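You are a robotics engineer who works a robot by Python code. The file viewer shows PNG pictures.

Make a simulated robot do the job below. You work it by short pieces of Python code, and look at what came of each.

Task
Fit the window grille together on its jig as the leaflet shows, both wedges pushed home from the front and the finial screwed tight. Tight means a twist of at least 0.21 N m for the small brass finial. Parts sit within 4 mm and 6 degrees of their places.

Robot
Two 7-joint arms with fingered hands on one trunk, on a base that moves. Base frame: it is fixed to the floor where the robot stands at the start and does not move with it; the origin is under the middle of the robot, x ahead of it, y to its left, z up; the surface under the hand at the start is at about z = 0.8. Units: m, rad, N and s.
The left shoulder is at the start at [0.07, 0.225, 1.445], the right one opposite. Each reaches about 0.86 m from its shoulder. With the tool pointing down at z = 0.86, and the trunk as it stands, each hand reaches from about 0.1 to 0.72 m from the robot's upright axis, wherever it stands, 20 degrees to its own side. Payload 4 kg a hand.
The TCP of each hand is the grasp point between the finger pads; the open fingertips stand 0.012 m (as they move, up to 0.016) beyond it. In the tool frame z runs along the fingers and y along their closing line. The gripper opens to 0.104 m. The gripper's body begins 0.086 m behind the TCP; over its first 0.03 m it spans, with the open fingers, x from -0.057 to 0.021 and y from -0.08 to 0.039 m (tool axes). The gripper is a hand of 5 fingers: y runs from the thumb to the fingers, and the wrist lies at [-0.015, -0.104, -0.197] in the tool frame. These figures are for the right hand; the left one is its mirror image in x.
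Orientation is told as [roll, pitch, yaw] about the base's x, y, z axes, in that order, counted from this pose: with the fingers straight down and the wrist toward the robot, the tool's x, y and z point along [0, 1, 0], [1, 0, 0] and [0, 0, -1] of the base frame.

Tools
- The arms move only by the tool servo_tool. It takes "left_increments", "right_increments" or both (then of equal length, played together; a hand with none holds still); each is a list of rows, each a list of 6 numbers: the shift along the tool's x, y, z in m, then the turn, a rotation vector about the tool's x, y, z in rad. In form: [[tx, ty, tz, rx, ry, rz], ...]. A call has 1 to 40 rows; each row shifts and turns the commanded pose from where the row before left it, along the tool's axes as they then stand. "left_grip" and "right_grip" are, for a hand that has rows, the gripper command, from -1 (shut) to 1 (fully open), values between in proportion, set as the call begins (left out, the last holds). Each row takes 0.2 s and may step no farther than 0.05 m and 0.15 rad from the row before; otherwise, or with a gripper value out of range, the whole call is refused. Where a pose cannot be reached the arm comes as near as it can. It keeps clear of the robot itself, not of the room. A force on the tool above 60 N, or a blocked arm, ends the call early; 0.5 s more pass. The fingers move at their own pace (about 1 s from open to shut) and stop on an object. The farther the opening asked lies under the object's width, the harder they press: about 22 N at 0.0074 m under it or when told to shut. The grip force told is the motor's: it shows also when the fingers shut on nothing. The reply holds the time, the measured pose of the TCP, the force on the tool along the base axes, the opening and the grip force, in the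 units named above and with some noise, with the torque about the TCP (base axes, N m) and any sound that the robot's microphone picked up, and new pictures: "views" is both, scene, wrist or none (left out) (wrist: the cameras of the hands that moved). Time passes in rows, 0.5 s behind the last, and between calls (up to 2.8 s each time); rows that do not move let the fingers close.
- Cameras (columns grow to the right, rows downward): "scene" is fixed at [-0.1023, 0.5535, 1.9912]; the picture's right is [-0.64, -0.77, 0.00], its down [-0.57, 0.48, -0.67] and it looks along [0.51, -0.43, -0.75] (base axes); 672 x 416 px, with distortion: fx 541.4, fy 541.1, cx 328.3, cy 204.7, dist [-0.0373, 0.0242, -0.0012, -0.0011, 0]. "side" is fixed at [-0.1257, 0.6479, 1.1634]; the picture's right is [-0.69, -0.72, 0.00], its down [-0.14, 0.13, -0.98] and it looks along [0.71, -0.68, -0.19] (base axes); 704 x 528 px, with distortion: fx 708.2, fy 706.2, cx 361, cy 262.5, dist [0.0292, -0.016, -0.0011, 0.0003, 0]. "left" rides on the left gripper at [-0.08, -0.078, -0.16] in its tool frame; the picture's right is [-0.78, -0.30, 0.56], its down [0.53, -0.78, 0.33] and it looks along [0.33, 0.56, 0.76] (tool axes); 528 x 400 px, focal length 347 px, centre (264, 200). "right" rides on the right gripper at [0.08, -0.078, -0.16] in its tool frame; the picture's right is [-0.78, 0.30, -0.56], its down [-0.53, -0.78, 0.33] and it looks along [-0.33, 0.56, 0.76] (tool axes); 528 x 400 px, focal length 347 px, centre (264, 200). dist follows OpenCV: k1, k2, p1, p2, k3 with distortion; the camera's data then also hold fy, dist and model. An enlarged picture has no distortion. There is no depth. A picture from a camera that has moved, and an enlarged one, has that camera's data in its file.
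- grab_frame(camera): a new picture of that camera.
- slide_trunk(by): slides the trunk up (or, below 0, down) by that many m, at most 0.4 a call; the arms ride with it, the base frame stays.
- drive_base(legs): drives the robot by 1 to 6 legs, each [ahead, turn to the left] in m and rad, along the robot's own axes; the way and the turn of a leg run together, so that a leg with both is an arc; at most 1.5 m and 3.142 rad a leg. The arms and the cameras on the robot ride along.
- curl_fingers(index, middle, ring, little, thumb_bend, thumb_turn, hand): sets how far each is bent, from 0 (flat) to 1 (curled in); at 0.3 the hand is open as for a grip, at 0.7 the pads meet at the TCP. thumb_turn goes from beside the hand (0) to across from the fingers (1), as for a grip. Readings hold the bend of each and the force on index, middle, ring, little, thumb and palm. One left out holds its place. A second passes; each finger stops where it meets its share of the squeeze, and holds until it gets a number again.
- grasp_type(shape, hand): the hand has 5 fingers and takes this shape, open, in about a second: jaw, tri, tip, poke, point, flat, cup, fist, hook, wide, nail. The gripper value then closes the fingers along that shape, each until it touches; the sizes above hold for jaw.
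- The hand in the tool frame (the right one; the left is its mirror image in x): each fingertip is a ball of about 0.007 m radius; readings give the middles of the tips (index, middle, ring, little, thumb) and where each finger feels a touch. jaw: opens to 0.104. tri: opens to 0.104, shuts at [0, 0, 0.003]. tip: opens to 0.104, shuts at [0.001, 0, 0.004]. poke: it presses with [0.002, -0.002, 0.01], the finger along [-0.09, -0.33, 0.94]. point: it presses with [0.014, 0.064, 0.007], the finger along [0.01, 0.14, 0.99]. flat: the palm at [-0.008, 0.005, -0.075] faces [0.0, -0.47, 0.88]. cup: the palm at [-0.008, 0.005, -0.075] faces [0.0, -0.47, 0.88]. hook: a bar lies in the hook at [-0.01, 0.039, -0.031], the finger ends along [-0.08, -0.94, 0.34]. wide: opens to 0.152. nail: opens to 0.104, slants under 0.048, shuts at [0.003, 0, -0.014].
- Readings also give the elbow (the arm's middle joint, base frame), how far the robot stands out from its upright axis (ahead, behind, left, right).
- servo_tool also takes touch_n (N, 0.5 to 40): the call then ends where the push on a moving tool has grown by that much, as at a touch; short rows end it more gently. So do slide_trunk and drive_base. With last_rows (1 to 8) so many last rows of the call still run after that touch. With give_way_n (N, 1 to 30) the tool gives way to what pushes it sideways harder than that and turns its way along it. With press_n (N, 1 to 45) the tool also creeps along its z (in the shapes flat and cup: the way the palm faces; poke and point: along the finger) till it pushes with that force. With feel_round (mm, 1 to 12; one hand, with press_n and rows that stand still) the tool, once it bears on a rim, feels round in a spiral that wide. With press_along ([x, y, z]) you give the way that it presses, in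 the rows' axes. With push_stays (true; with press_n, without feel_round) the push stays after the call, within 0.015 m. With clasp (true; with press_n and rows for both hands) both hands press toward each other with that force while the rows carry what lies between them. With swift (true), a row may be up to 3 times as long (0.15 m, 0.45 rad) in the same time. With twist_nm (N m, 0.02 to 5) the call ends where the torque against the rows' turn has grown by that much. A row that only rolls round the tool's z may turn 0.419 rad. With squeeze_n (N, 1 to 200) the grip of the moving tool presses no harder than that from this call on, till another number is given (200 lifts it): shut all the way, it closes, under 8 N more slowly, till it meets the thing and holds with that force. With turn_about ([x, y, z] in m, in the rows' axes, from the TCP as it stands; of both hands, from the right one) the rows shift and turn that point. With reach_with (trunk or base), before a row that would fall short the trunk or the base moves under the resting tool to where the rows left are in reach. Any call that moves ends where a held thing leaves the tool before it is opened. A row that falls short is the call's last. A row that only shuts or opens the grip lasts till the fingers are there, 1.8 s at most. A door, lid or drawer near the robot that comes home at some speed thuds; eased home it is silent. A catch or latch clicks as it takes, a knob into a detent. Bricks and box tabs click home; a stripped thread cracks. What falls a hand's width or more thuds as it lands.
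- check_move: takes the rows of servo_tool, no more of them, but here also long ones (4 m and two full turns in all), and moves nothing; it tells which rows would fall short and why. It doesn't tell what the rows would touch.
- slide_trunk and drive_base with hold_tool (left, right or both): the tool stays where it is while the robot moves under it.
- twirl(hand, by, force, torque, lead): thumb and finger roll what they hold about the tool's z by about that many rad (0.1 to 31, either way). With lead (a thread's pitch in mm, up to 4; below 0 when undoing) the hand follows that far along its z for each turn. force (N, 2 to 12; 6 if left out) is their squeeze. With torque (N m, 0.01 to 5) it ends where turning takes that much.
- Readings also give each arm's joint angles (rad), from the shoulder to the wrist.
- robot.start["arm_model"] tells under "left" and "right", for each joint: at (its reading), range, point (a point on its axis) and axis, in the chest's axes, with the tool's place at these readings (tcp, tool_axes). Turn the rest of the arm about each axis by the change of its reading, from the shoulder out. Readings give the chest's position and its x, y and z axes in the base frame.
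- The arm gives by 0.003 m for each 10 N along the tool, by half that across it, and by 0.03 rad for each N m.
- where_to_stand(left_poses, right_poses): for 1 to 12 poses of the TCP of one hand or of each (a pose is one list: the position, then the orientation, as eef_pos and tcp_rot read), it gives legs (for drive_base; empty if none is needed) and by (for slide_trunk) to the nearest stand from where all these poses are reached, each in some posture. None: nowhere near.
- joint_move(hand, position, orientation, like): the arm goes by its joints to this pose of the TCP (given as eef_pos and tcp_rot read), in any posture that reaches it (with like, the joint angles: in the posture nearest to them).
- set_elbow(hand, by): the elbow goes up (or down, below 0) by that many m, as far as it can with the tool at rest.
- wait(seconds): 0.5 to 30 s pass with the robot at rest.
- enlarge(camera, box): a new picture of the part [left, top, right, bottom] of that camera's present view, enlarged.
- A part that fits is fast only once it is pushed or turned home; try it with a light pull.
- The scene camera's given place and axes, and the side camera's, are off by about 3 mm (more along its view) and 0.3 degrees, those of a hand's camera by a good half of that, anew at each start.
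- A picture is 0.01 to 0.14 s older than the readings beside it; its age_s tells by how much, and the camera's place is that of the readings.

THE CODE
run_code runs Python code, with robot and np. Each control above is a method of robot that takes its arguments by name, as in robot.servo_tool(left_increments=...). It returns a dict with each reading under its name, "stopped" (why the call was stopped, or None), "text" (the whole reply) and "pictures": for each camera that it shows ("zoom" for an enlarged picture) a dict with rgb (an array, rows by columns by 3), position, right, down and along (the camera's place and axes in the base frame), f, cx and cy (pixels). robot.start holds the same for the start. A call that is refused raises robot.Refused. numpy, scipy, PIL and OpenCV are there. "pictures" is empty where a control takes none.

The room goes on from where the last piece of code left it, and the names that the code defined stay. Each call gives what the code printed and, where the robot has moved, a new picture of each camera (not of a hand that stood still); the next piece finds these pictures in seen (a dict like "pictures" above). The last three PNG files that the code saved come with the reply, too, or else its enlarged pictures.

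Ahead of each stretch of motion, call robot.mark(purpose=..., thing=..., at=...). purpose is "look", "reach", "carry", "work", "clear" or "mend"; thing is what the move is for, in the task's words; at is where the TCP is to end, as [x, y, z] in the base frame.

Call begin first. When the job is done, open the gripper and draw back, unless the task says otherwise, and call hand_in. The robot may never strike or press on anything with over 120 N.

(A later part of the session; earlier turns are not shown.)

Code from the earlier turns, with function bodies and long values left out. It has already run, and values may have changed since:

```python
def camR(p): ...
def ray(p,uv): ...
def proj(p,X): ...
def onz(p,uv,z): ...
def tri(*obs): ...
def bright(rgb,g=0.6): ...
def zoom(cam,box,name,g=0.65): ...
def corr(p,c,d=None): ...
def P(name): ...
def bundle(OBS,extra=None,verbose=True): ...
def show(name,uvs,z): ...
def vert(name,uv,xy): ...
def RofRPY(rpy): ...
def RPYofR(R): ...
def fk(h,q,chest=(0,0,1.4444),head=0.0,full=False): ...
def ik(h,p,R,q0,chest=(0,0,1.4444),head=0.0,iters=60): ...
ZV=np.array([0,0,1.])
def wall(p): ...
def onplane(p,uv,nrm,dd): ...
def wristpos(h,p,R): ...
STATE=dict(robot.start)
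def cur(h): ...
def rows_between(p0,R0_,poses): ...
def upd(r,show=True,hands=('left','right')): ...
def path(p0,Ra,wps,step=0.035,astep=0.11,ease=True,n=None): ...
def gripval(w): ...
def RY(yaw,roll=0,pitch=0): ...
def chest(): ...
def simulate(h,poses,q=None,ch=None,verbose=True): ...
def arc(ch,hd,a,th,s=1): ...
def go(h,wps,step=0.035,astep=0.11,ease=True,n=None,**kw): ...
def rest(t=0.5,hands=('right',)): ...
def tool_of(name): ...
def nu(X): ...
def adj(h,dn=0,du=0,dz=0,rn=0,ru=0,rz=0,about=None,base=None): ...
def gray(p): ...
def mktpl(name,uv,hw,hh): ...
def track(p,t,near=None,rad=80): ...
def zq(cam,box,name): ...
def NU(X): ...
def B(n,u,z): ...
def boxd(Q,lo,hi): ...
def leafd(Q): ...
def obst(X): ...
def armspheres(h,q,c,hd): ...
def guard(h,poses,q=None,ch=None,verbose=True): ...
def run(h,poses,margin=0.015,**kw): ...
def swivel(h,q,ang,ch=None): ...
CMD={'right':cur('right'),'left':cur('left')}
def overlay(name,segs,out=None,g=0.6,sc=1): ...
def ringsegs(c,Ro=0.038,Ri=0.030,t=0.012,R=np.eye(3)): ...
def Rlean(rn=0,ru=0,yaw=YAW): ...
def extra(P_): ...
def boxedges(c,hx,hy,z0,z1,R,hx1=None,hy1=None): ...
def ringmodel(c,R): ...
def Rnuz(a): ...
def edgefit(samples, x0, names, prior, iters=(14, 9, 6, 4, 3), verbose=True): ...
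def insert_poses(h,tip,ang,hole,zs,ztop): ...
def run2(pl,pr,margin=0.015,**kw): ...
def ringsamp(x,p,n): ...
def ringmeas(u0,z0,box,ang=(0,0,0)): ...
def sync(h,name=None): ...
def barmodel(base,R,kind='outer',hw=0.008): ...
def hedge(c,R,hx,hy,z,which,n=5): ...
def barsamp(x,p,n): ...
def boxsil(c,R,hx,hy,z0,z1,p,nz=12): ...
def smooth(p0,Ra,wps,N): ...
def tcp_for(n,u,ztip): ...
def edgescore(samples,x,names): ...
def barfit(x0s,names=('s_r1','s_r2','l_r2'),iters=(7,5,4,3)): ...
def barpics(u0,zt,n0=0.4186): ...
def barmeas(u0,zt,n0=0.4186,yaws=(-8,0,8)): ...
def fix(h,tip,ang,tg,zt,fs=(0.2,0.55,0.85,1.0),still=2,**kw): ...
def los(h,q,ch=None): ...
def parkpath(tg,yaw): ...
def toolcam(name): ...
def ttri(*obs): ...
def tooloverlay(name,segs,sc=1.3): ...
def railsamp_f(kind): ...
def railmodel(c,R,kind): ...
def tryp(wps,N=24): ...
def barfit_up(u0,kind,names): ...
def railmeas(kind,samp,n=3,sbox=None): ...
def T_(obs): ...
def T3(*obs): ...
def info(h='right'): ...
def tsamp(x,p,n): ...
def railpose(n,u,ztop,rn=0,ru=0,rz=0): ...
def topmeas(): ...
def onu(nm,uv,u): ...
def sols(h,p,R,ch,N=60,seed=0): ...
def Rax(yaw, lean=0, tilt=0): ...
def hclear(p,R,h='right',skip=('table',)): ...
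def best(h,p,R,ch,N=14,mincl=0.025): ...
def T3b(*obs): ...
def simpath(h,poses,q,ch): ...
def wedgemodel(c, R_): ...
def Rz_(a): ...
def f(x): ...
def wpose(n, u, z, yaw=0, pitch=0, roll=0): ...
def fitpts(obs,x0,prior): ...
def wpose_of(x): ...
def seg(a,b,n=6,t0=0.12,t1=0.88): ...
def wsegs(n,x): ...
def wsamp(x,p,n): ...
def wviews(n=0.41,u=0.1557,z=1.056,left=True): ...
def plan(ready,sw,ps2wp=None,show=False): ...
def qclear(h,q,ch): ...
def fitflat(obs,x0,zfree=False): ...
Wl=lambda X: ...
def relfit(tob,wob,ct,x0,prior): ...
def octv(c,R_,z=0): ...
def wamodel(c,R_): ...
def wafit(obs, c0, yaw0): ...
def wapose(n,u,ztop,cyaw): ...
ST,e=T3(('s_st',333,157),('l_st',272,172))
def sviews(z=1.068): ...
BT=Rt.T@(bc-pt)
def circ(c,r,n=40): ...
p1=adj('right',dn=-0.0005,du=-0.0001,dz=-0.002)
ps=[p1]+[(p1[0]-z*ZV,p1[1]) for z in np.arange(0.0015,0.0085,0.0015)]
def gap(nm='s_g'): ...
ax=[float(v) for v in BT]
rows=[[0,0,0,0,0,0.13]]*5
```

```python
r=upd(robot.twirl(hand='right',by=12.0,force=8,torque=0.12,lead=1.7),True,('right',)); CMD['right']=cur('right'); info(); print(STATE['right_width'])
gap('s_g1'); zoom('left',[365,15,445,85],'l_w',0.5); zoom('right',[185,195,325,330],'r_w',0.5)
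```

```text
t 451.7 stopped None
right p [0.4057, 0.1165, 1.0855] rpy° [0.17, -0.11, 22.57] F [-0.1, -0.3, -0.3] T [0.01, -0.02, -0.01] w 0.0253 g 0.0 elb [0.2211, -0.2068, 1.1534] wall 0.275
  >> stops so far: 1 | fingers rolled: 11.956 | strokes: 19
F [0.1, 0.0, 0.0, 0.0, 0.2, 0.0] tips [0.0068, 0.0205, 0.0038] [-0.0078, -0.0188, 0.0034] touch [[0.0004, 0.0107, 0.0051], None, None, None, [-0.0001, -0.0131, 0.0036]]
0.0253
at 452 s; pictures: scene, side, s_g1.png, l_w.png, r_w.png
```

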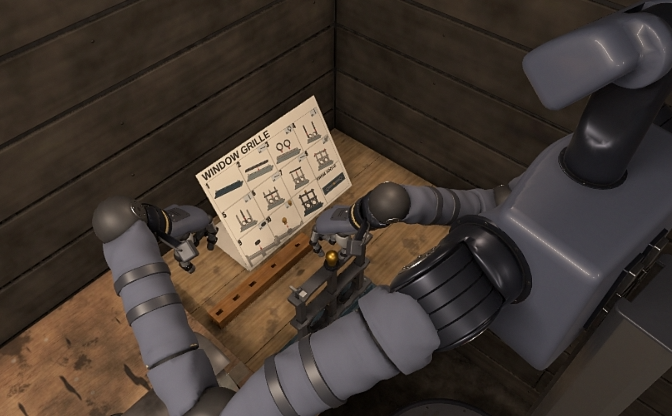

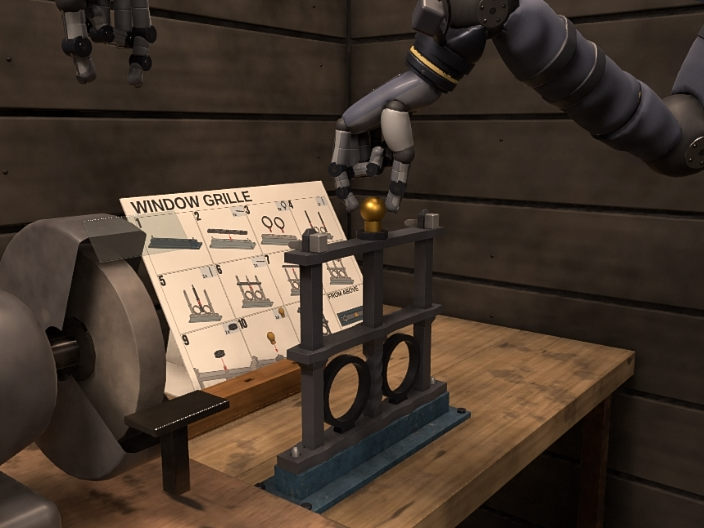

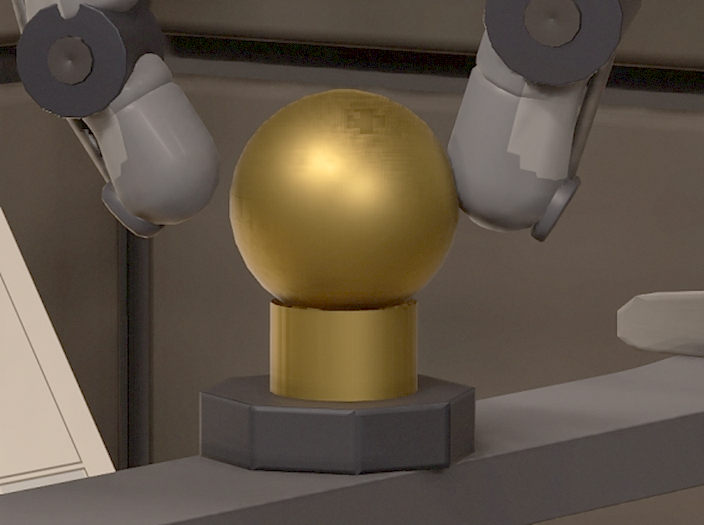

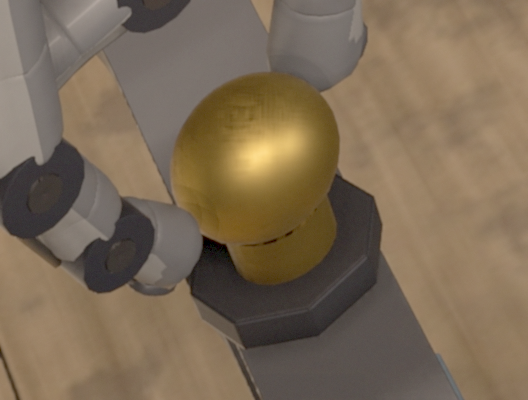

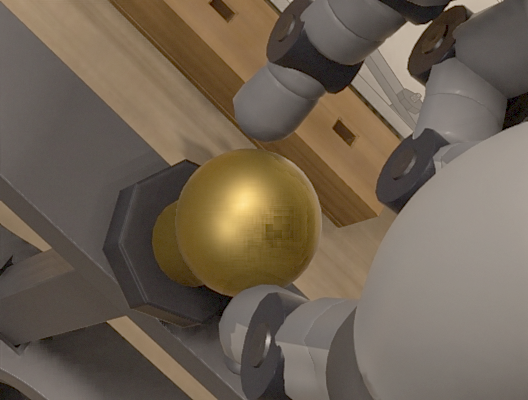

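```python
bc,e=T3b(('r_w',248,223),('s_g1',344,202)); print(NU(bc),e)
p0,Ra=sync('right')
r=go('right',[(p0+0.012*ZV,Rax(28,0,0)),(p0+0.03*ZV,Rax(45,0,0))],n=4,grip=gripval(0.04),margin=0.0,show=False)
r=upd(robot.grasp_type(shape='tri',hand='right'),False)
Y1=66; Rg=Rax(Y1,0,0); TRB=np.array([0.0,-0.001,0.0036]); pg=bc-Rg@TRB
r=go('right',[(pg+0.018*ZV,Rax(Y1-5,0,0)),(pg,Rg)],n=5,grip=gripval(0.038),still=1,margin=0.0); print(STATE['right_fingertips'])
gap('s_g1'); zoom('right',[185,195,325,330],'r_w',0.5)
```

```text
[0.4179 0.0568 1.0779] [0.4, 0.4]
guard right {} ikerr 0.0000 jointmargin 0.40 q [ 0.57  0.06 -1.05  1.93  0.31 -1.52  0.43] elb [ 0.256 -0.23   1.171]
guard right {} ikerr 0.0000 jointmargin 0.47 q [ 0.6   0.14 -1.06  1.82  0.6  -1.31  0.07] elb [ 0.264 -0.255  1.178]
t 455.5 stopped None
right p [0.4048, 0.1186, 1.0819] rpy° [-0.4, 0.17, 65.83] F [-0.9, 0.6, -0.9] T [0.0, -0.01, -0.04] w 0.0374 g 0.2 elb [0.2623, -0.2555, 1.1763] wall 0.221
  >> right joints allow a turn about the tool's z of: [1.047, -2.269] | stops so far: 1
[[0.0078, 0.0249, 0.0043], [-0.0088, 0.0247, 0.0036], [-0.0258, -0.0073, -0.0557], [-0.0362, -0.0079, -0.0628], [0.0004, -0.0245, 0.0028]]
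at 456 s; pictures: scene, right, side, s_g1.png, r_w.png
```

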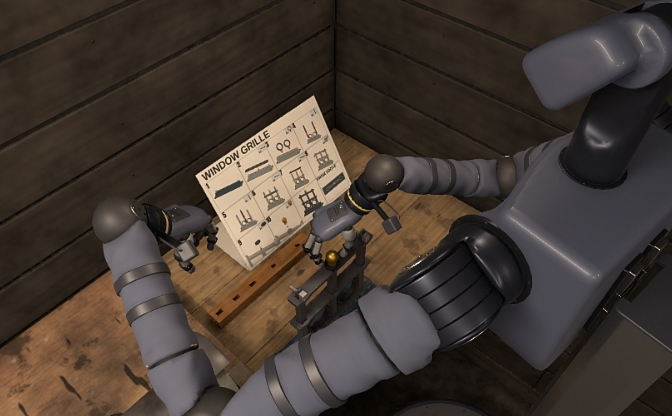

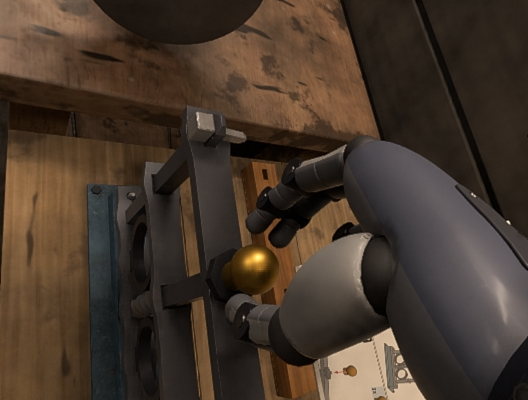

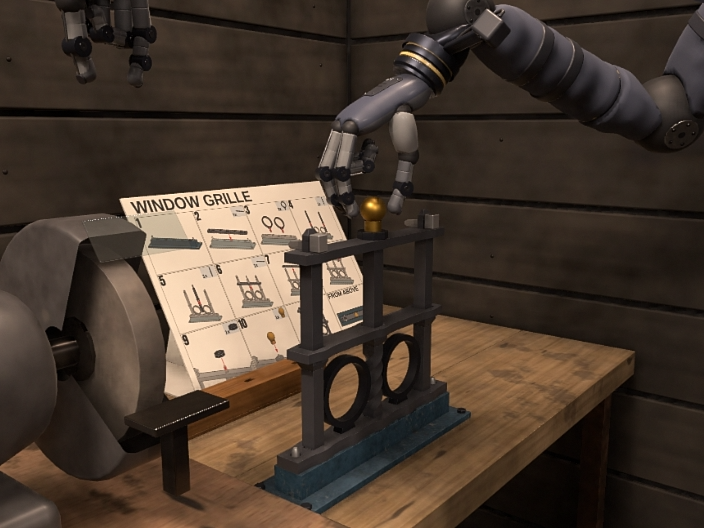

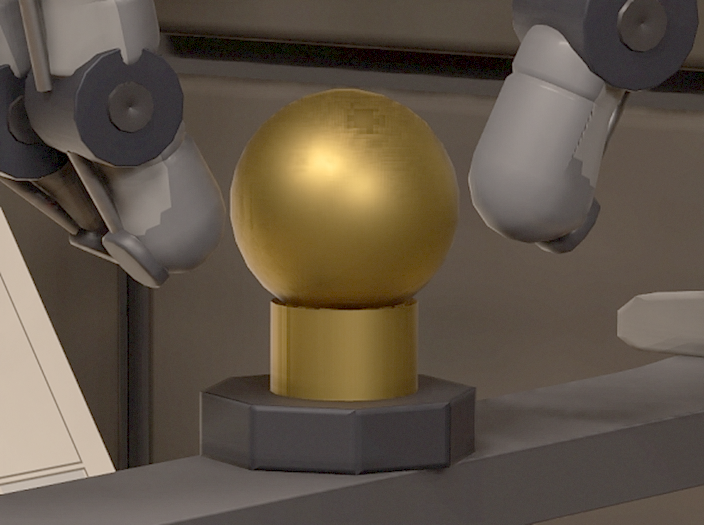

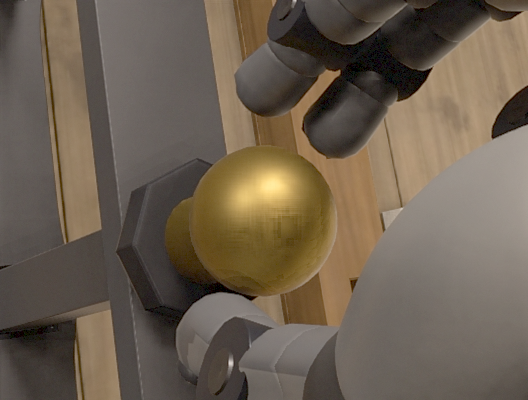

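```python
bc2,e=T3b(('r_w',263,220),('s_g1',344,202)); pt,Rt=tool_of('r_w'); bt=Rt.T@(bc2-pt); print('in tool',bt,e)
err=bt-np.array([-0.0003,-0.0012,0.0036]); p0,Ra=CMD['right']
ps=[(p0+Rt@err,Ra)] if np.abs(err).max()>0.001 else []
r=run('right',ps,still=5,grip=-1,squeeze_n=20,margin=0.0); info(); print(STATE['right_fingertips'])
T0=[]
for i in range(3):
    r=upd(robot.wait(seconds=0.5),False); T0.append(r['right_ft_torque']+r['right_wrist_force'])
print(np.round(T0,2)); gap('s_g0'); zoom('right',[185,195,325,330],'r_w0',0.5)
```

```text
in tool [-0.0004 -0.0001  0.0038] [0.3, 0.3]
guard right {} ikerr 0.0000 jointmargin 0.54 q [ 0.6   0.14 -1.06  1.82  0.59 -1.31  0.06] elb [ 0.264 -0.253  1.177]
t 457.2 stopped None
right p [0.4053, 0.1173, 1.0817] rpy° [-0.4, 0.17, 65.83] F [0.0, -1.1, 0.3] T [0.01, 0.02, 0.01] w 0.0186 g 18.9 elb [0.2656, -0.2545, 1.1773] wall 0.221
  >> right joints allow a turn about the tool's z of: [1.047, -2.269] | stops so far: 1
F [6.8, 6.3, 0.0, 0.0, 14.8, 0.1] tips [0.0085, 0.0147, 0.0043] [-0.0002, -0.019, 0.0029] touch [[0.0056, 0.0107, 0.0055], [-0.0071, 0.0098, 0.0047], None, None, [0.0005, -0.0137, 0.0049]]
[[0.0085, 0.0147, 0.0043], [-0.0084, 0.0145, 0.0026], [-0.0243, -0.0072, -0.0601], [-0.0367, -0.0084, -0.0658], [-0.0002, -0.019, 0.0029]]
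[[-0.01  0.03 -0.04 -0.1  -1.1   1.6 ]
 [-0.01 -0.02 -0.03 -0.7  -0.9   0.7 ]
 [-0.01  0.02 -0.03 -1.1  -1.2   1.5 ]]
at 459 s; pictures: scene, right, side, s_g0.png, r_w0.png
```

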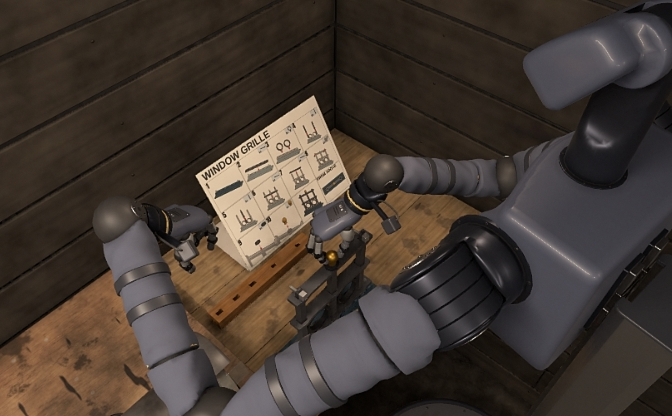

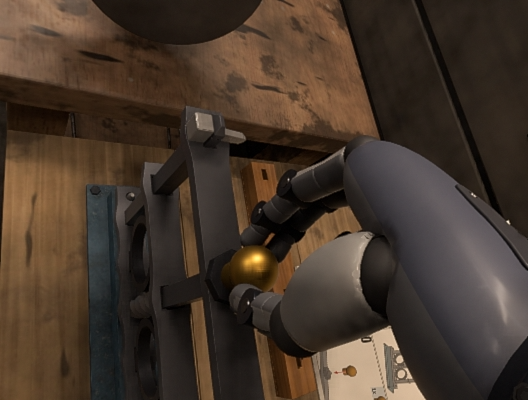

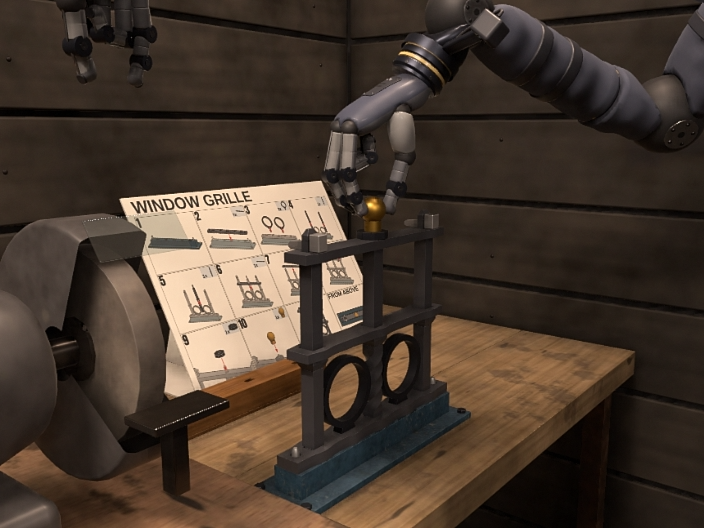

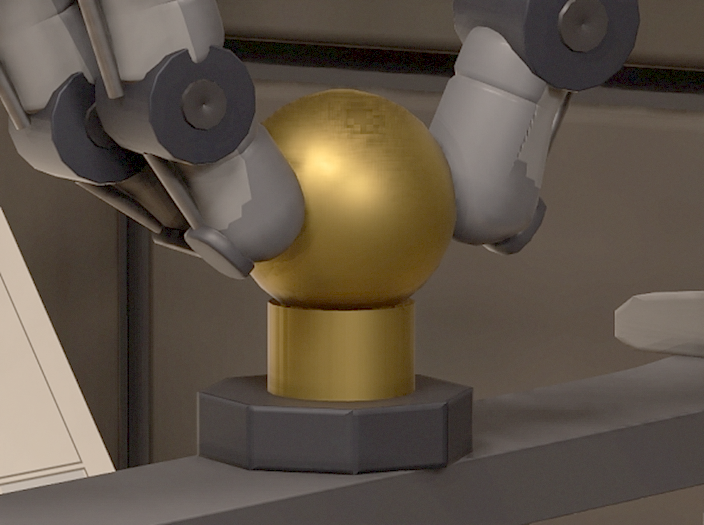

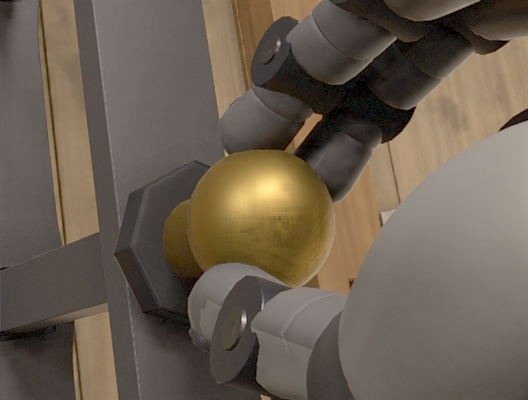

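```python
ax=[-0.0002,-0.0015,0.004]
r=upd(robot.servo_tool(right_increments=[[0,0,0,0,0,0.04]]*20,turn_about=ax,twist_nm=0.25),True,('right',)); CMD['right']=cur('right'); info()
def torq(n=4):
    T_=[]
    for i in range(n):
        r=upd(robot.wait(seconds=0.5),False); T_.append(r['right_ft_torque']+r['right_wrist_force'])
    print(np.round(T_,2).tolist(),'mean Tz',np.mean(T_,0)[2].round(3))
torq(); gap('s_g1'); zoom('right',[185,195,325,330],'r_w',0.5); zoom('left',[365,15,445,85],'l_w',0.5)
```

```text
t 464.5 stopped stopped in row 15 (right hand): the torque grew by the amount asked; the commanded pose is now the measured one
right p [0.406, 0.1173, 1.0828] rpy° [-0.23, 0.0, 35.52] F [-0.6, -0.7, 1.2] T [-0.03, -0.01, 0.24] w 0.017 g 19.9 elb [0.2299, -0.2181, 1.1553] wall 0.262
  >> right joints allow a turn about the tool's z of: [0.349, -2.793] | stops so far: 1 | stopped in row 15 (right hand): the torque grew by the amount asked; the commanded pose is now the measured one
F [12.0, 7.8, 0.0, 0.1, 17.4, 0.0] tips [0.0099, 0.0143, 0.0042] [0.0008, -0.0177, 0.0016] touch [[0.0072, 0.0109, 0.0053], [-0.0066, 0.0116, 0.0046], None, None, [0.0007, -0.0125, 0.0033]]
[[0.0, 0.01, 0.19, -1.1, 0.0, 2.3], [0.0, 0.07, 0.15, -1.4, 0.8, 1.7], [0.0, 0.08, 0.1, -1.3, 2.0, 1.7], [0.02, 0.07, 0.13, -2.1, 2.6, 1.7]] mean Tz 0.142
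at 466 s; pictures: scene, right, side, s_g1.png, r_w.png, l_w.png
```

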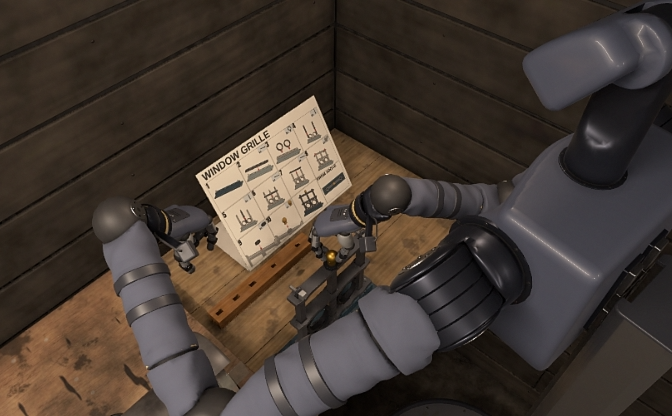

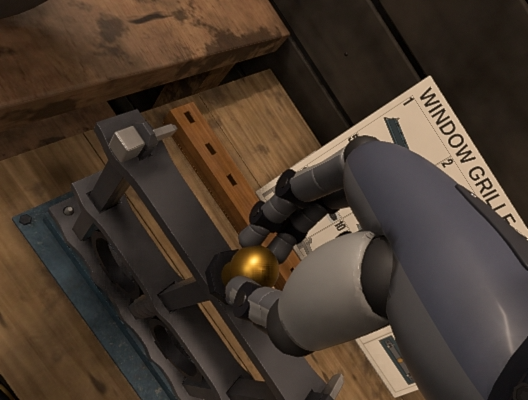

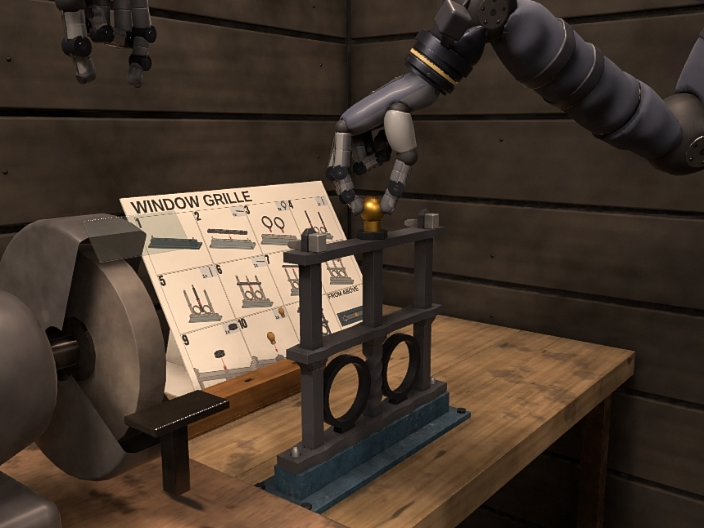

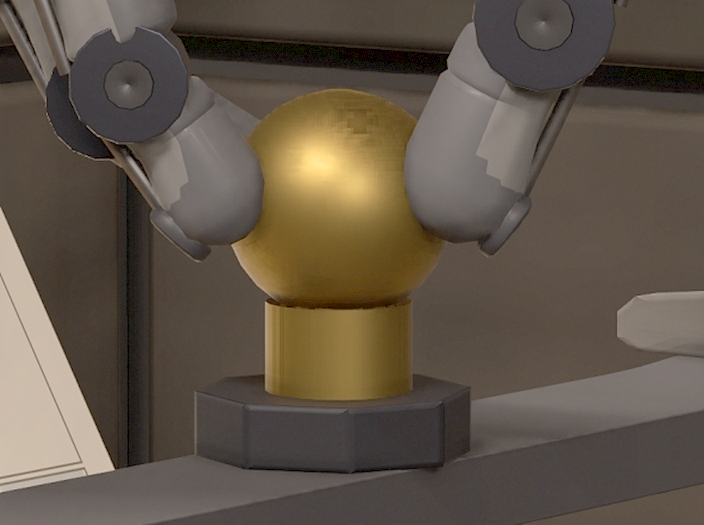

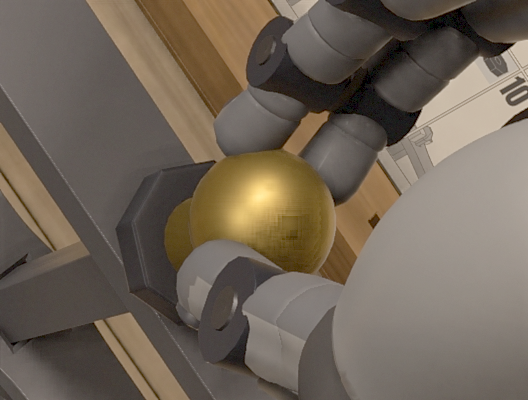

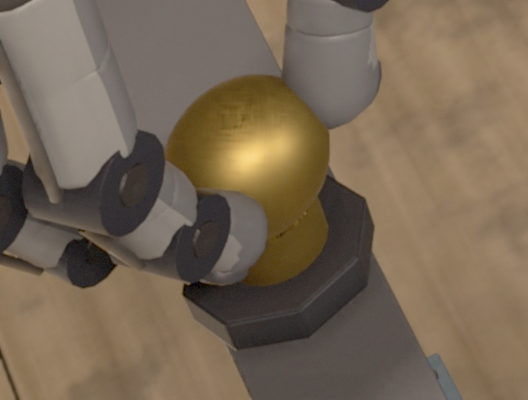

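```python
info(); print(STATE['right_fingertips'])
p0,Ra=sync('right')
Rg=Rax(62,0,0); cen=B(0.4185,0.0555,1.0779); 
pg=(p0+Ra@np.array([0,-0.001,0.0036])); print(NU(pg))
pg=np.r_[pg[:2],1.0772]-Rg@np.array([0,-0.001,0.0036])
r=run('right',[(p0,Ra),(p0,Ra)]+path(p0,Ra,[(pg,Rg)],n=4,ease=False),grip=gripval(0.036),still=1,margin=0.0); print(STATE['right_fingertips'])
gap('s_g1'); zoom('right',[185,195,325,330],'r_w',0.5)
```

```text
F [8.3, 9.3, 0.0, 0.0, 16.9, 0.1] tips [0.0086, 0.0135, 0.0032] [0.0034, -0.0154, 0.0015] touch [[0.0055, 0.0117, 0.005], [-0.0069, 0.0109, 0.0051], None, None, [0.0035, -0.0121, 0.0038]]
[[0.0086, 0.0135, 0.0032], [-0.0094, 0.0146, 0.0027], [-0.0249, -0.0045, -0.0645], [-0.0371, -0.0057, -0.0712], [0.0034, -0.0154, 0.0015]]
[0.4183 0.0572 1.079 ]
guard right {} ikerr 0.0000 jointmargin 0.44 q [ 0.59  0.13 -1.06  1.84  0.53 -1.33  0.13] elb [ 0.258 -0.25   1.173]
t 468.9 stopped None
right p [0.4076, 0.1172, 1.0798] rpy° [-0.17, 0.11, 61.48] F [-0.9, -0.1, -0.6] T [0.0, 0.02, -0.01] w 0.0388 g 0.1 elb [0.2592, -0.2491, 1.1715] wall 0.228
  >> right joints allow a turn about the tool's z of: [0.873, -2.443] | stops so far: 1
[[0.009, 0.0258, 0.004], [-0.0087, 0.0248, 0.0034], [-0.0252, -0.007, -0.0561], [-0.0363, -0.0072, -0.0619], [-0.0001, -0.0266, 0.0023]]
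at 469 s; pictures: scene, right, side, s_g1.png, r_w.png
```

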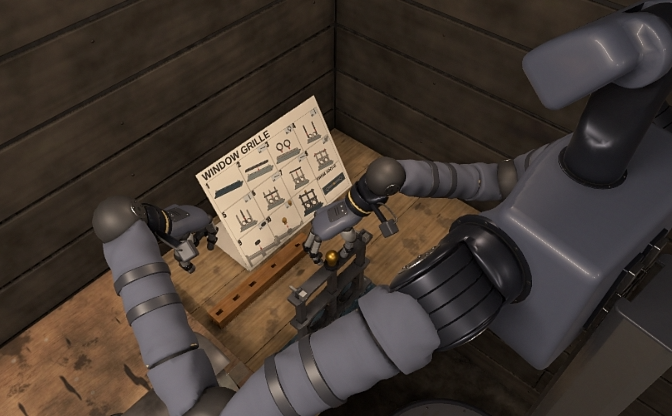

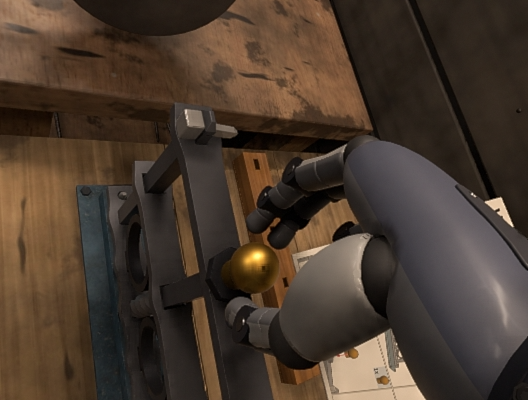

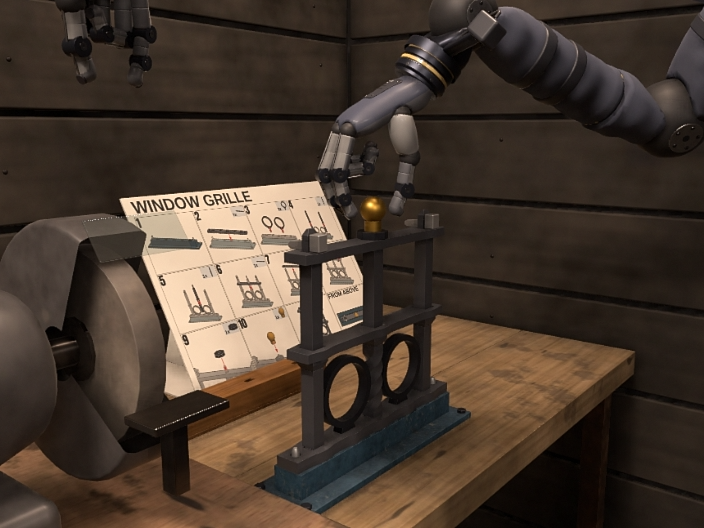

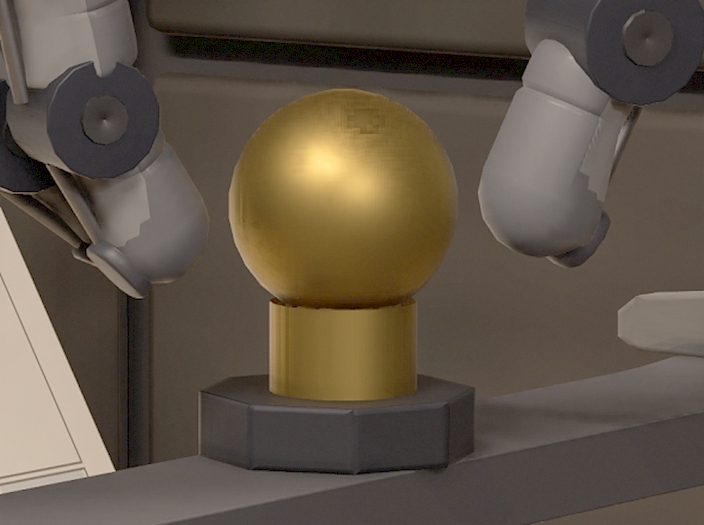

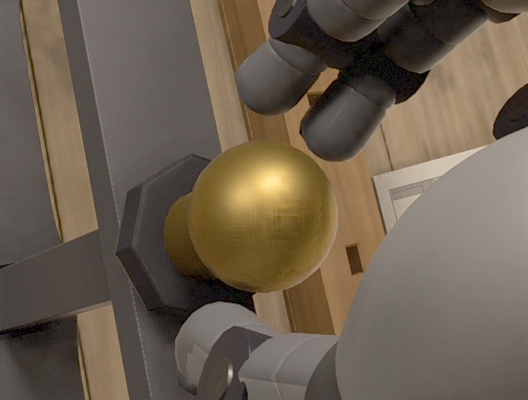

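```python
bc2,e=T3b(('r_w',263,216),('s_g1',343,202)); pt,Rt=tool_of('r_w'); bt=Rt.T@(bc2-pt); print('in tool',bt,e)
err=bt-np.array([-0.0003,-0.0012,0.0032]); p0,Ra=CMD['right']
r=run('right',[(p0+Rt@err,Ra)],still=5,grip=-1,squeeze_n=22,margin=0.0); info()
r=upd(robot.servo_tool(right_increments=[[0,0,0,0,0,0.05]]*14,turn_about=ax,twist_nm=0.30),True,('right',)); CMD['right']=cur('right'); info(); print(STATE['right_fingertips'])
gap('s_g1'); zoom('right',[185,195,325,330],'r_w',0.5); zoom('left',[365,15,445,85],'l_w',0.5)
```

```text
in tool [ 0.0013 -0.0008  0.0014] [0.0, 0.0]
guard right {} ikerr 0.0000 jointmargin 0.52 q [ 0.58  0.12 -1.06  1.84  0.53 -1.33  0.13] elb [ 0.258 -0.249  1.173]
t 470.6 stopped None
right p [0.405, 0.1183, 1.0819] rpy° [-0.06, 0.11, 61.42] F [-1.2, -0.1, 1.7] T [-0.03, 0.0, 0.03] w 0.02 g 16.3 elb [0.2577, -0.2484, 1.1688] wall 0.228
  >> right joints allow a turn about the tool's z of: [0.873, -2.269] | stops so far: 1
F [5.3, 6.1, 0.1, 0.1, 10.7, 0.0] tips [0.0087, 0.0129, 0.003] [-0.0005, -0.0188, 0.0021] touch [[0.0056, 0.01, 0.0044], [-0.0074, 0.0093, 0.0049], None, None, [-0.0001, -0.0134, 0.0043]]
t 475.9 stopped None
right p [0.4058, 0.1178, 1.0841] rpy° [0.0, -0.23, 22.06] F [-0.9, 0.7, 4.8] T [0.0, 0.06, 0.28] w 0.0158 g 22.4 elb [0.2134, -0.1972, 1.1444] wall 0.286
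  >> right joints allow a turn about the tool's z of: [0.175, -3.142] | stops so far: 1
F [12.2, 15.8, 0.0, 0.0, 18.8, 0.1] tips [0.0093, 0.0113, 0.003] [0.0007, -0.0161, 0.0021] touch [[0.0064, 0.0081, 0.005], [-0.0064, 0.01, 0.0075], None, None, [0.0009, -0.0128, 0.0049]]
[[0.0093, 0.0113, 0.003], [-0.0076, 0.0145, 0.0043], [-0.0244, -0.0049, -0.066], [-0.0372, -0.0043, -0.07], [0.0007, -0.0161, 0.0021]]
at 476 s; pictures: scene, right, side, s_g1.png, r_w.png, l_w.png
```

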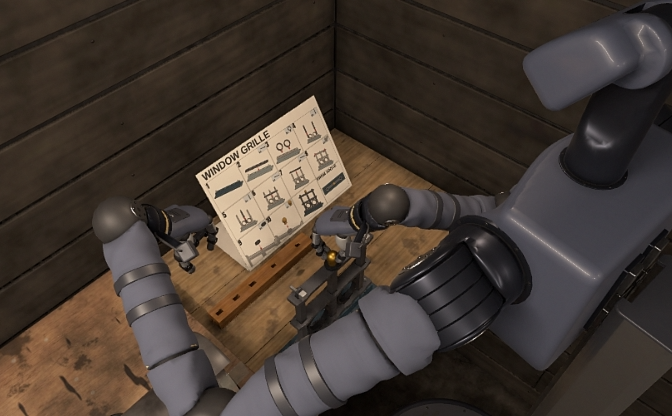

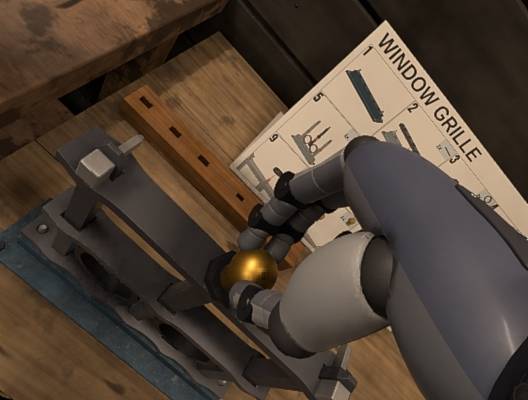

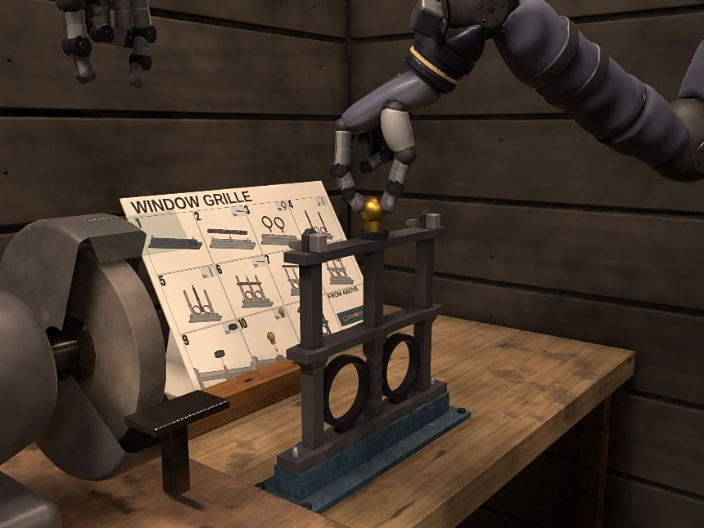

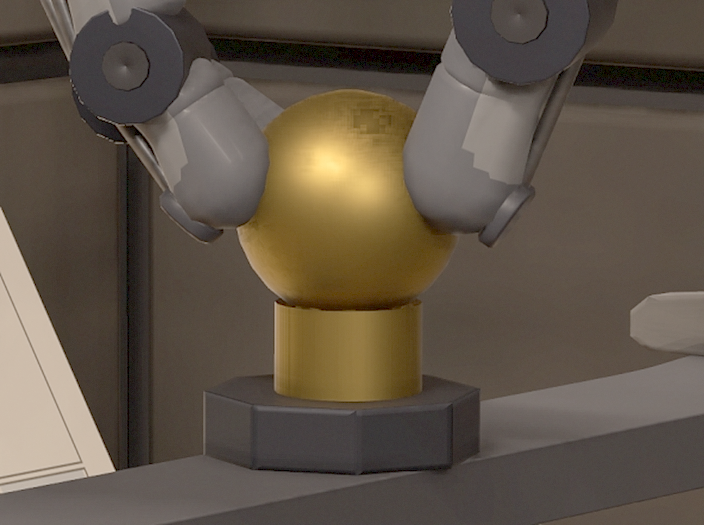

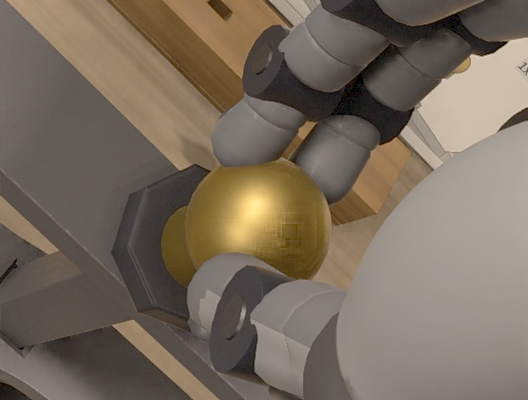

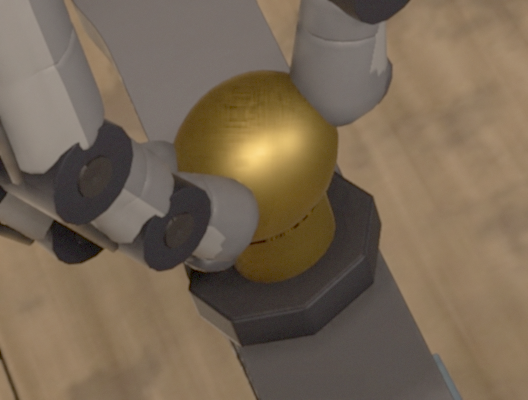

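```python
print(STATE.keys() if isinstance(STATE,dict) else STATE)
info()
```

```text
dict_keys(['stopped', 'text', 't', 'left_eef_pos', 'left_tcp_rot', 'left_wrist_force', 'left_ft_torque', 'left_width', 'left_grip_force', 'left_shape', 'left_bend', 'left_finger forces', 'left_fingertips', 'left_joint angles', 'left_elbow', 'right_eef_pos', 'right_tcp_rot', 'right_wrist_force', 'right_ft_torque', 'right_width', 'right_grip_force', 'right_shape', 'right_bend', 'right_finger forces', 'right_fingertips', 'right_joint angles', 'right_elbow', 'trunk travel left (down, up)', 'robot x, y, heading', 'stands out', 'chest position', 'chest axes', 'pictures', 'arm_model', "right joints allow a turn about the tool's z of", 'stopped in row 5 (right hand)', 'left_mean force', 'right_mean force', 'right_touch', 'the right forearm leant on something, up to 44 N', 'stops so far', 'stopped in row 12 (right hand)', 'the right forearm leant on something, up to 4 N', "left joints allow a turn about the tool's z of", 'left_touch', 'stopped in row 15 (left hand)', 'stopped in row 7 (left hand)', 'stopped in row 12 (left hand)', 'stopped in row 14 (left hand)', 'stopped in row 4 (right hand)', 'stopped in row 16 (right hand)', 'stopped in row 9 (right hand)', 'right hand out of reach, approached as far as the arm can', 'fingers rolled', 'strokes', 'stopped in row 15 (right hand)'])
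F [12.2, 15.8, 0.0, 0.0, 18.8, 0.1] tips [0.0093, 0.0113, 0.003] [0.0007, -0.0161, 0.0021] touch [[0.0064, 0.0081, 0.005], [-0.0064, 0.01, 0.0075], None, None, [0.0009, -0.0128, 0.0049]]
at 476 s; pictures: none, as the robot has not moved
```

```python
print({k:STATE[k] for k in ['right_eef_pos','right_tcp_rot','right_wrist_force','right_ft_torque','right_width','right_grip_force','right_joint angles','right_elbow','left_eef_pos']})
zoom('side',[285,200,455,275],'pre_rel')
print(CMD['right'])
```

```text
{'right_eef_pos': [0.4058, 0.1178, 1.0841], 'right_tcp_rot': [0.0, -0.004, 0.385], 'right_wrist_force': [-0.9, 0.7, 4.8], 'right_ft_torque': [0.0, 0.06, 0.28], 'right_width': 0.0158, 'right_grip_force': 22.4, 'right_joint angles': [0.422, -0.035, -1.066, 1.876, -0.066, -1.611, 0.712], 'right_elbow': [0.2134, -0.1972, 1.1444], 'left_eef_pos': [0.4832, 0.3585, 1.2091]}
(array([0.4058, 0.1178, 1.0841]), array([[-0.3756,  0.9268,  0.0037],
       [ 0.9268,  0.3756,  0.0015],
       [ 0.    ,  0.004 , -1.    ]]))
at 476 s; pictures: pre_rel.png
```

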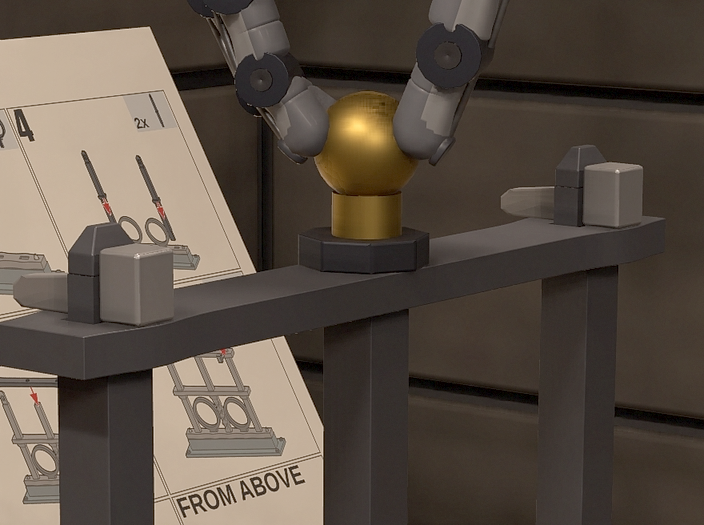

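```python
p0,Ra=cur('right'); CMD['right']=(p0,Ra)
print(NU(p0))
pe=B(0.31,-0.07,1.17)
wps=[(p0+np.array([0,0,0.05]),Ra),(B(0.38,0.01,1.165),Rax(24)),(pe,Rax(26))]
ps=[(p0,Ra)]*3+path(p0,Ra,wps,step=0.028)
m,e,q=guard('right',ps)
print(len(ps),m,e,pe, np.round([NU(p) for p,_ in ps],3))
print(np.round(Rax(22),3))
```

```text
[0.4187 0.0569 1.0841]
guard right {'chest': (0.043, 'fore', 12)} ikerr 0.0287 jointmargin 0.03 q [ 0.32  0.24 -0.92  2.48  0.1  -1.98  0.6 ] elb [ 0.183 -0.288  1.138]
14 0.043 0.028674871487350394 [ 0.3169 -0.0237  1.17  ] [[ 0.419  0.057  1.084]
 [ 0.419  0.057  1.084]
 [ 0.419  0.057  1.084]
 [ 0.419  0.057  1.096]
 [ 0.419  0.057  1.117]
 [ 0.419  0.057  1.136]
 [ 0.41   0.046  1.15 ]
 [ 0.392  0.025  1.161]
 [ 0.376  0.006  1.166]
 [ 0.361 -0.012  1.167]
 [ 0.346 -0.029  1.169]
 [ 0.33  -0.048  1.17 ]
 [ 0.317 -0.062  1.17 ]
 [ 0.31  -0.07   1.17 ]]
[[-0.375  0.927  0.   ]
 [ 0.927  0.375  0.   ]
 [ 0.     0.    -1.   ]]
at 476 s; pictures: none, as the robot has not moved
```

```python
for (n,u,z,yw,tl) in [(0.39,-0.09,1.17,15,0),(0.37,-0.10,1.17,15,-15),(0.37,-0.10,1.17,15,15),(0.34,-0.10,1.16,12,-20),(0.34,-0.10,1.16,12,20),(0.40,-0.05,1.18,18,0)]:
    pe=B(n,u,z)
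    wps=[(p0+np.array([0,0,0.05]),Ra),(pe,Rax(yw,0,tl))]
    ps=[(p0,Ra)]*3+path(p0,Ra,wps,step=0.028)
    print((n,u,z,yw,tl),len(ps)); guard('right',ps)
```

```text
(0.39, -0.09, 1.17, 15, 0) 13
guard right {} ikerr 0.0000 jointmargin 0.07 q [ 0.41  0.19 -0.78  2.34  0.1  -1.93  0.62] elb [ 0.212 -0.274  1.148]
(0.37, -0.1, 1.17, 15, -15) 13
guard right {} ikerr 0.0122 jointmargin 0.03 q [ 0.78  0.39 -0.98  2.25  0.67 -1.98  1.03] elb [ 0.295 -0.335  1.227]
(0.37, -0.1, 1.17, 15, 15) 13
guard right {'chest': (0.045, 'fore', 11)} ikerr 0.0152 jointmargin 0.03 q [ 0.29  0.4  -0.94  2.48 -0.14 -1.68  0.75] elb [ 0.169 -0.338  1.148]
(0.34, -0.1, 1.16, 12, -20) 14
guard right {'wallR': (0.055, 'upper', 13)} ikerr 0.0165 jointmargin 0.03 q [ 0.83  0.43 -1.08  2.28  0.79 -1.98  1.21] elb [ 0.302 -0.347  1.242]
(0.34, -0.1, 1.16, 12, 20) 14
guard right {'chest': (0.02, 'fore', 13)} ikerr 0.0433 jointmargin 0.03 q [ 0.22  0.48 -1.11  2.48 -0.41 -1.63  0.89] elb [ 0.143 -0.362  1.15 ]
(0.4, -0.05, 1.18, 18, 0) 11
guard right {} ikerr 0.0000 jointmargin 0.06 q [ 0.47  0.09 -0.83  2.26  0.08 -1.95  0.61] elb [ 0.231 -0.239  1.154]
at 476 s; pictures: none, as the robot has not moved
```

```python
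pe=B(0.385,-0.11,1.165)
wps=[(p0+np.array([0,0,0.05]),Ra),(pe,Rax(12,0,0))]
ps=[(p0,Ra)]*3+path(p0,Ra,wps,step=0.028)
m,e,q=guard('right',ps)
if m>0.05 and e<0.002:
    robot.mark(purpose='clear',thing='finial',at=[float(x) for x in pe])
    r=run('right',ps,grip=1.0)
    print(r['text'][:900])
    zoom('side',[285,200,455,275],'fin_top')
    zoom('side',[240,200,500,470],'fin_all')
```

```text
guard right {} ikerr 0.0000 jointmargin 0.07 q [ 0.37  0.24 -0.75  2.38  0.09 -1.93  0.64] elb [ 0.201 -0.289  1.146]
guard right {} ikerr 0.0000 jointmargin 0.07 q [ 0.37  0.24 -0.75  2.38  0.09 -1.93  0.64] elb [ 0.201 -0.289  1.146]
t 484.2 stopped None
right p [0.3953, -0.0524, 1.1624] rpy° [0.11, -0.06, 11.52] F [-0.1, -0.3, 0.0] T [-0.01, 0.01, 0.01] w 0.0948 g 0.1 elb [0.2526, -0.3495, 1.1966] wall 0.129
  >> right joints allow a turn about the tool's z of: [0.175, -4.363] | stops so far: 1
t: 484.2
left_eef_pos: [0.4838, 0.3578, 1.2091]
left_tcp_rot: [-0.001, -0.001, -1.22]
left_wrist_force: [0.0, 0.2, 0.1]
left_ft_torque: [-0.01, -0.02, -0.01]
left_width: 0.0381
left_grip_force: 0.0
left_shape: tip
left_bend: [0.53, 0.93, 0.95, 0.96, 0.56, 1.0]
left_finger forces: [0.0, 0.1, 0.0, 0.0, 0.1, 0.0]
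left_fingertips: [[-0.0001, 0.0276, 0.0034], [0.0089, -0.0037, -0.0481], [0.0253, -0.0073, -0.0555], [0.0354, -0.0077, -0.0622], [-0.0008, -0.0281, 0.0026]]
left_joint angles: [0.496, 1.025, -0.182, 1.679, 1.639, -1.58, -0.902]
left_elbow: [0.1753, 0.5046, 1.2987]
right_eef_pos: [0.3953, -0.0524, 1.1624]
right_tcp_rot: [0.002, -0.001, 0.201]
right_wrist_force: [-0.1, -0.3, 0.0]
right_ft_torque: [-0.01, 0.01, 0.01]
right_width: 0.0948
right_grip_force: 0.1
right_shape: tri
right_bend: [0.3, 0.3, 0.95, 0.96, 0.36, 0.98]
right_finger forces: [0.0, 0.0, 0.0, 0.1, 0.1, 0.0]
right_finger
at 486 s; pictures: scene, right, side, fin_top.png, fin_all.png
```

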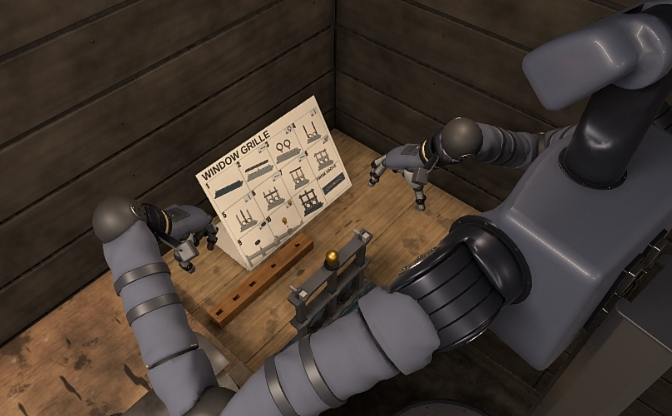

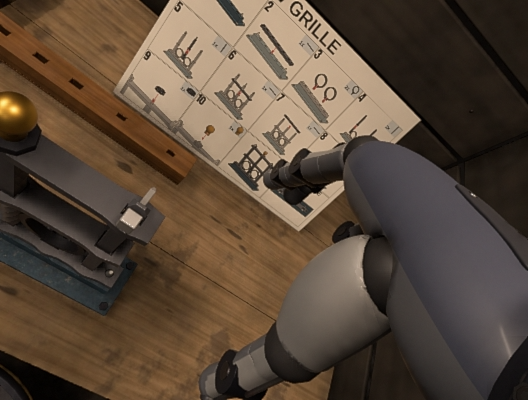

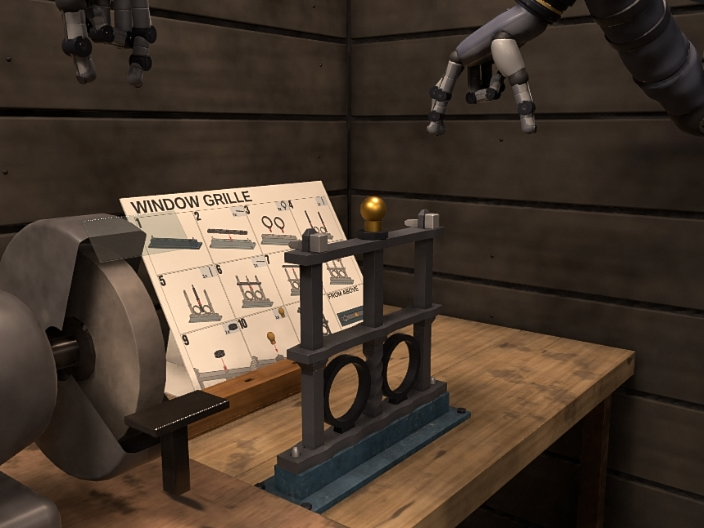

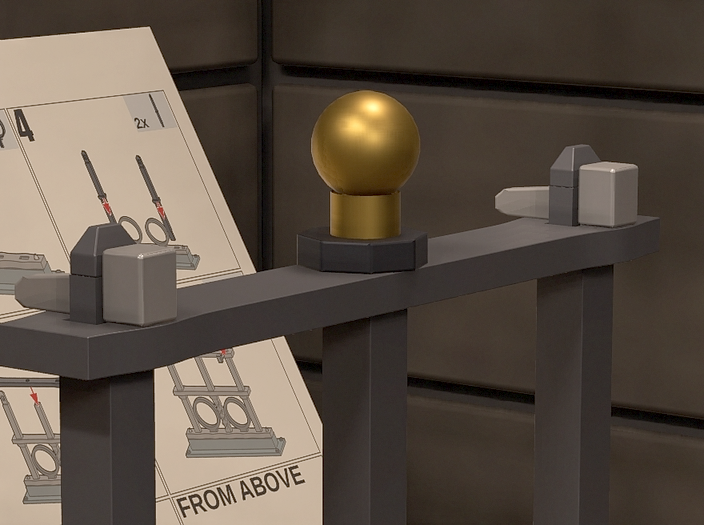

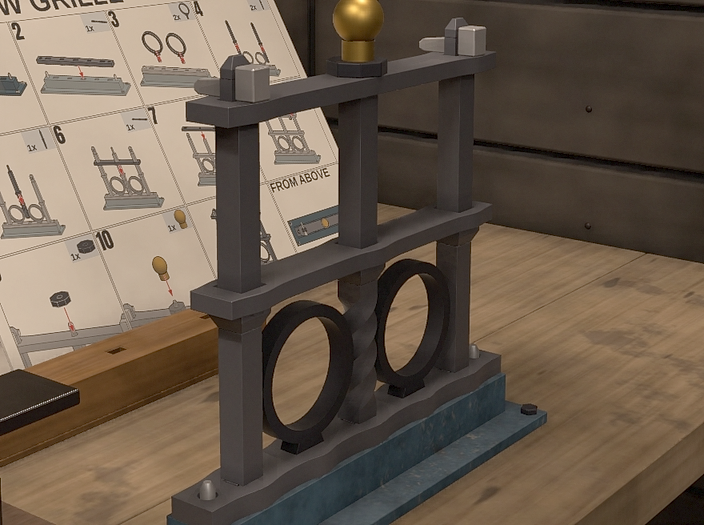

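```python
zoom('side',[270,320,460,480],'fin_low',0.55)
zoom('scene',[280,220,390,310],'fin_scene',0.55)
zoom('right',[0,80,200,330],'fin_r',0.55)
```

```text
at 489 s; pictures: fin_low.png, fin_scene.png, fin_r.png
```

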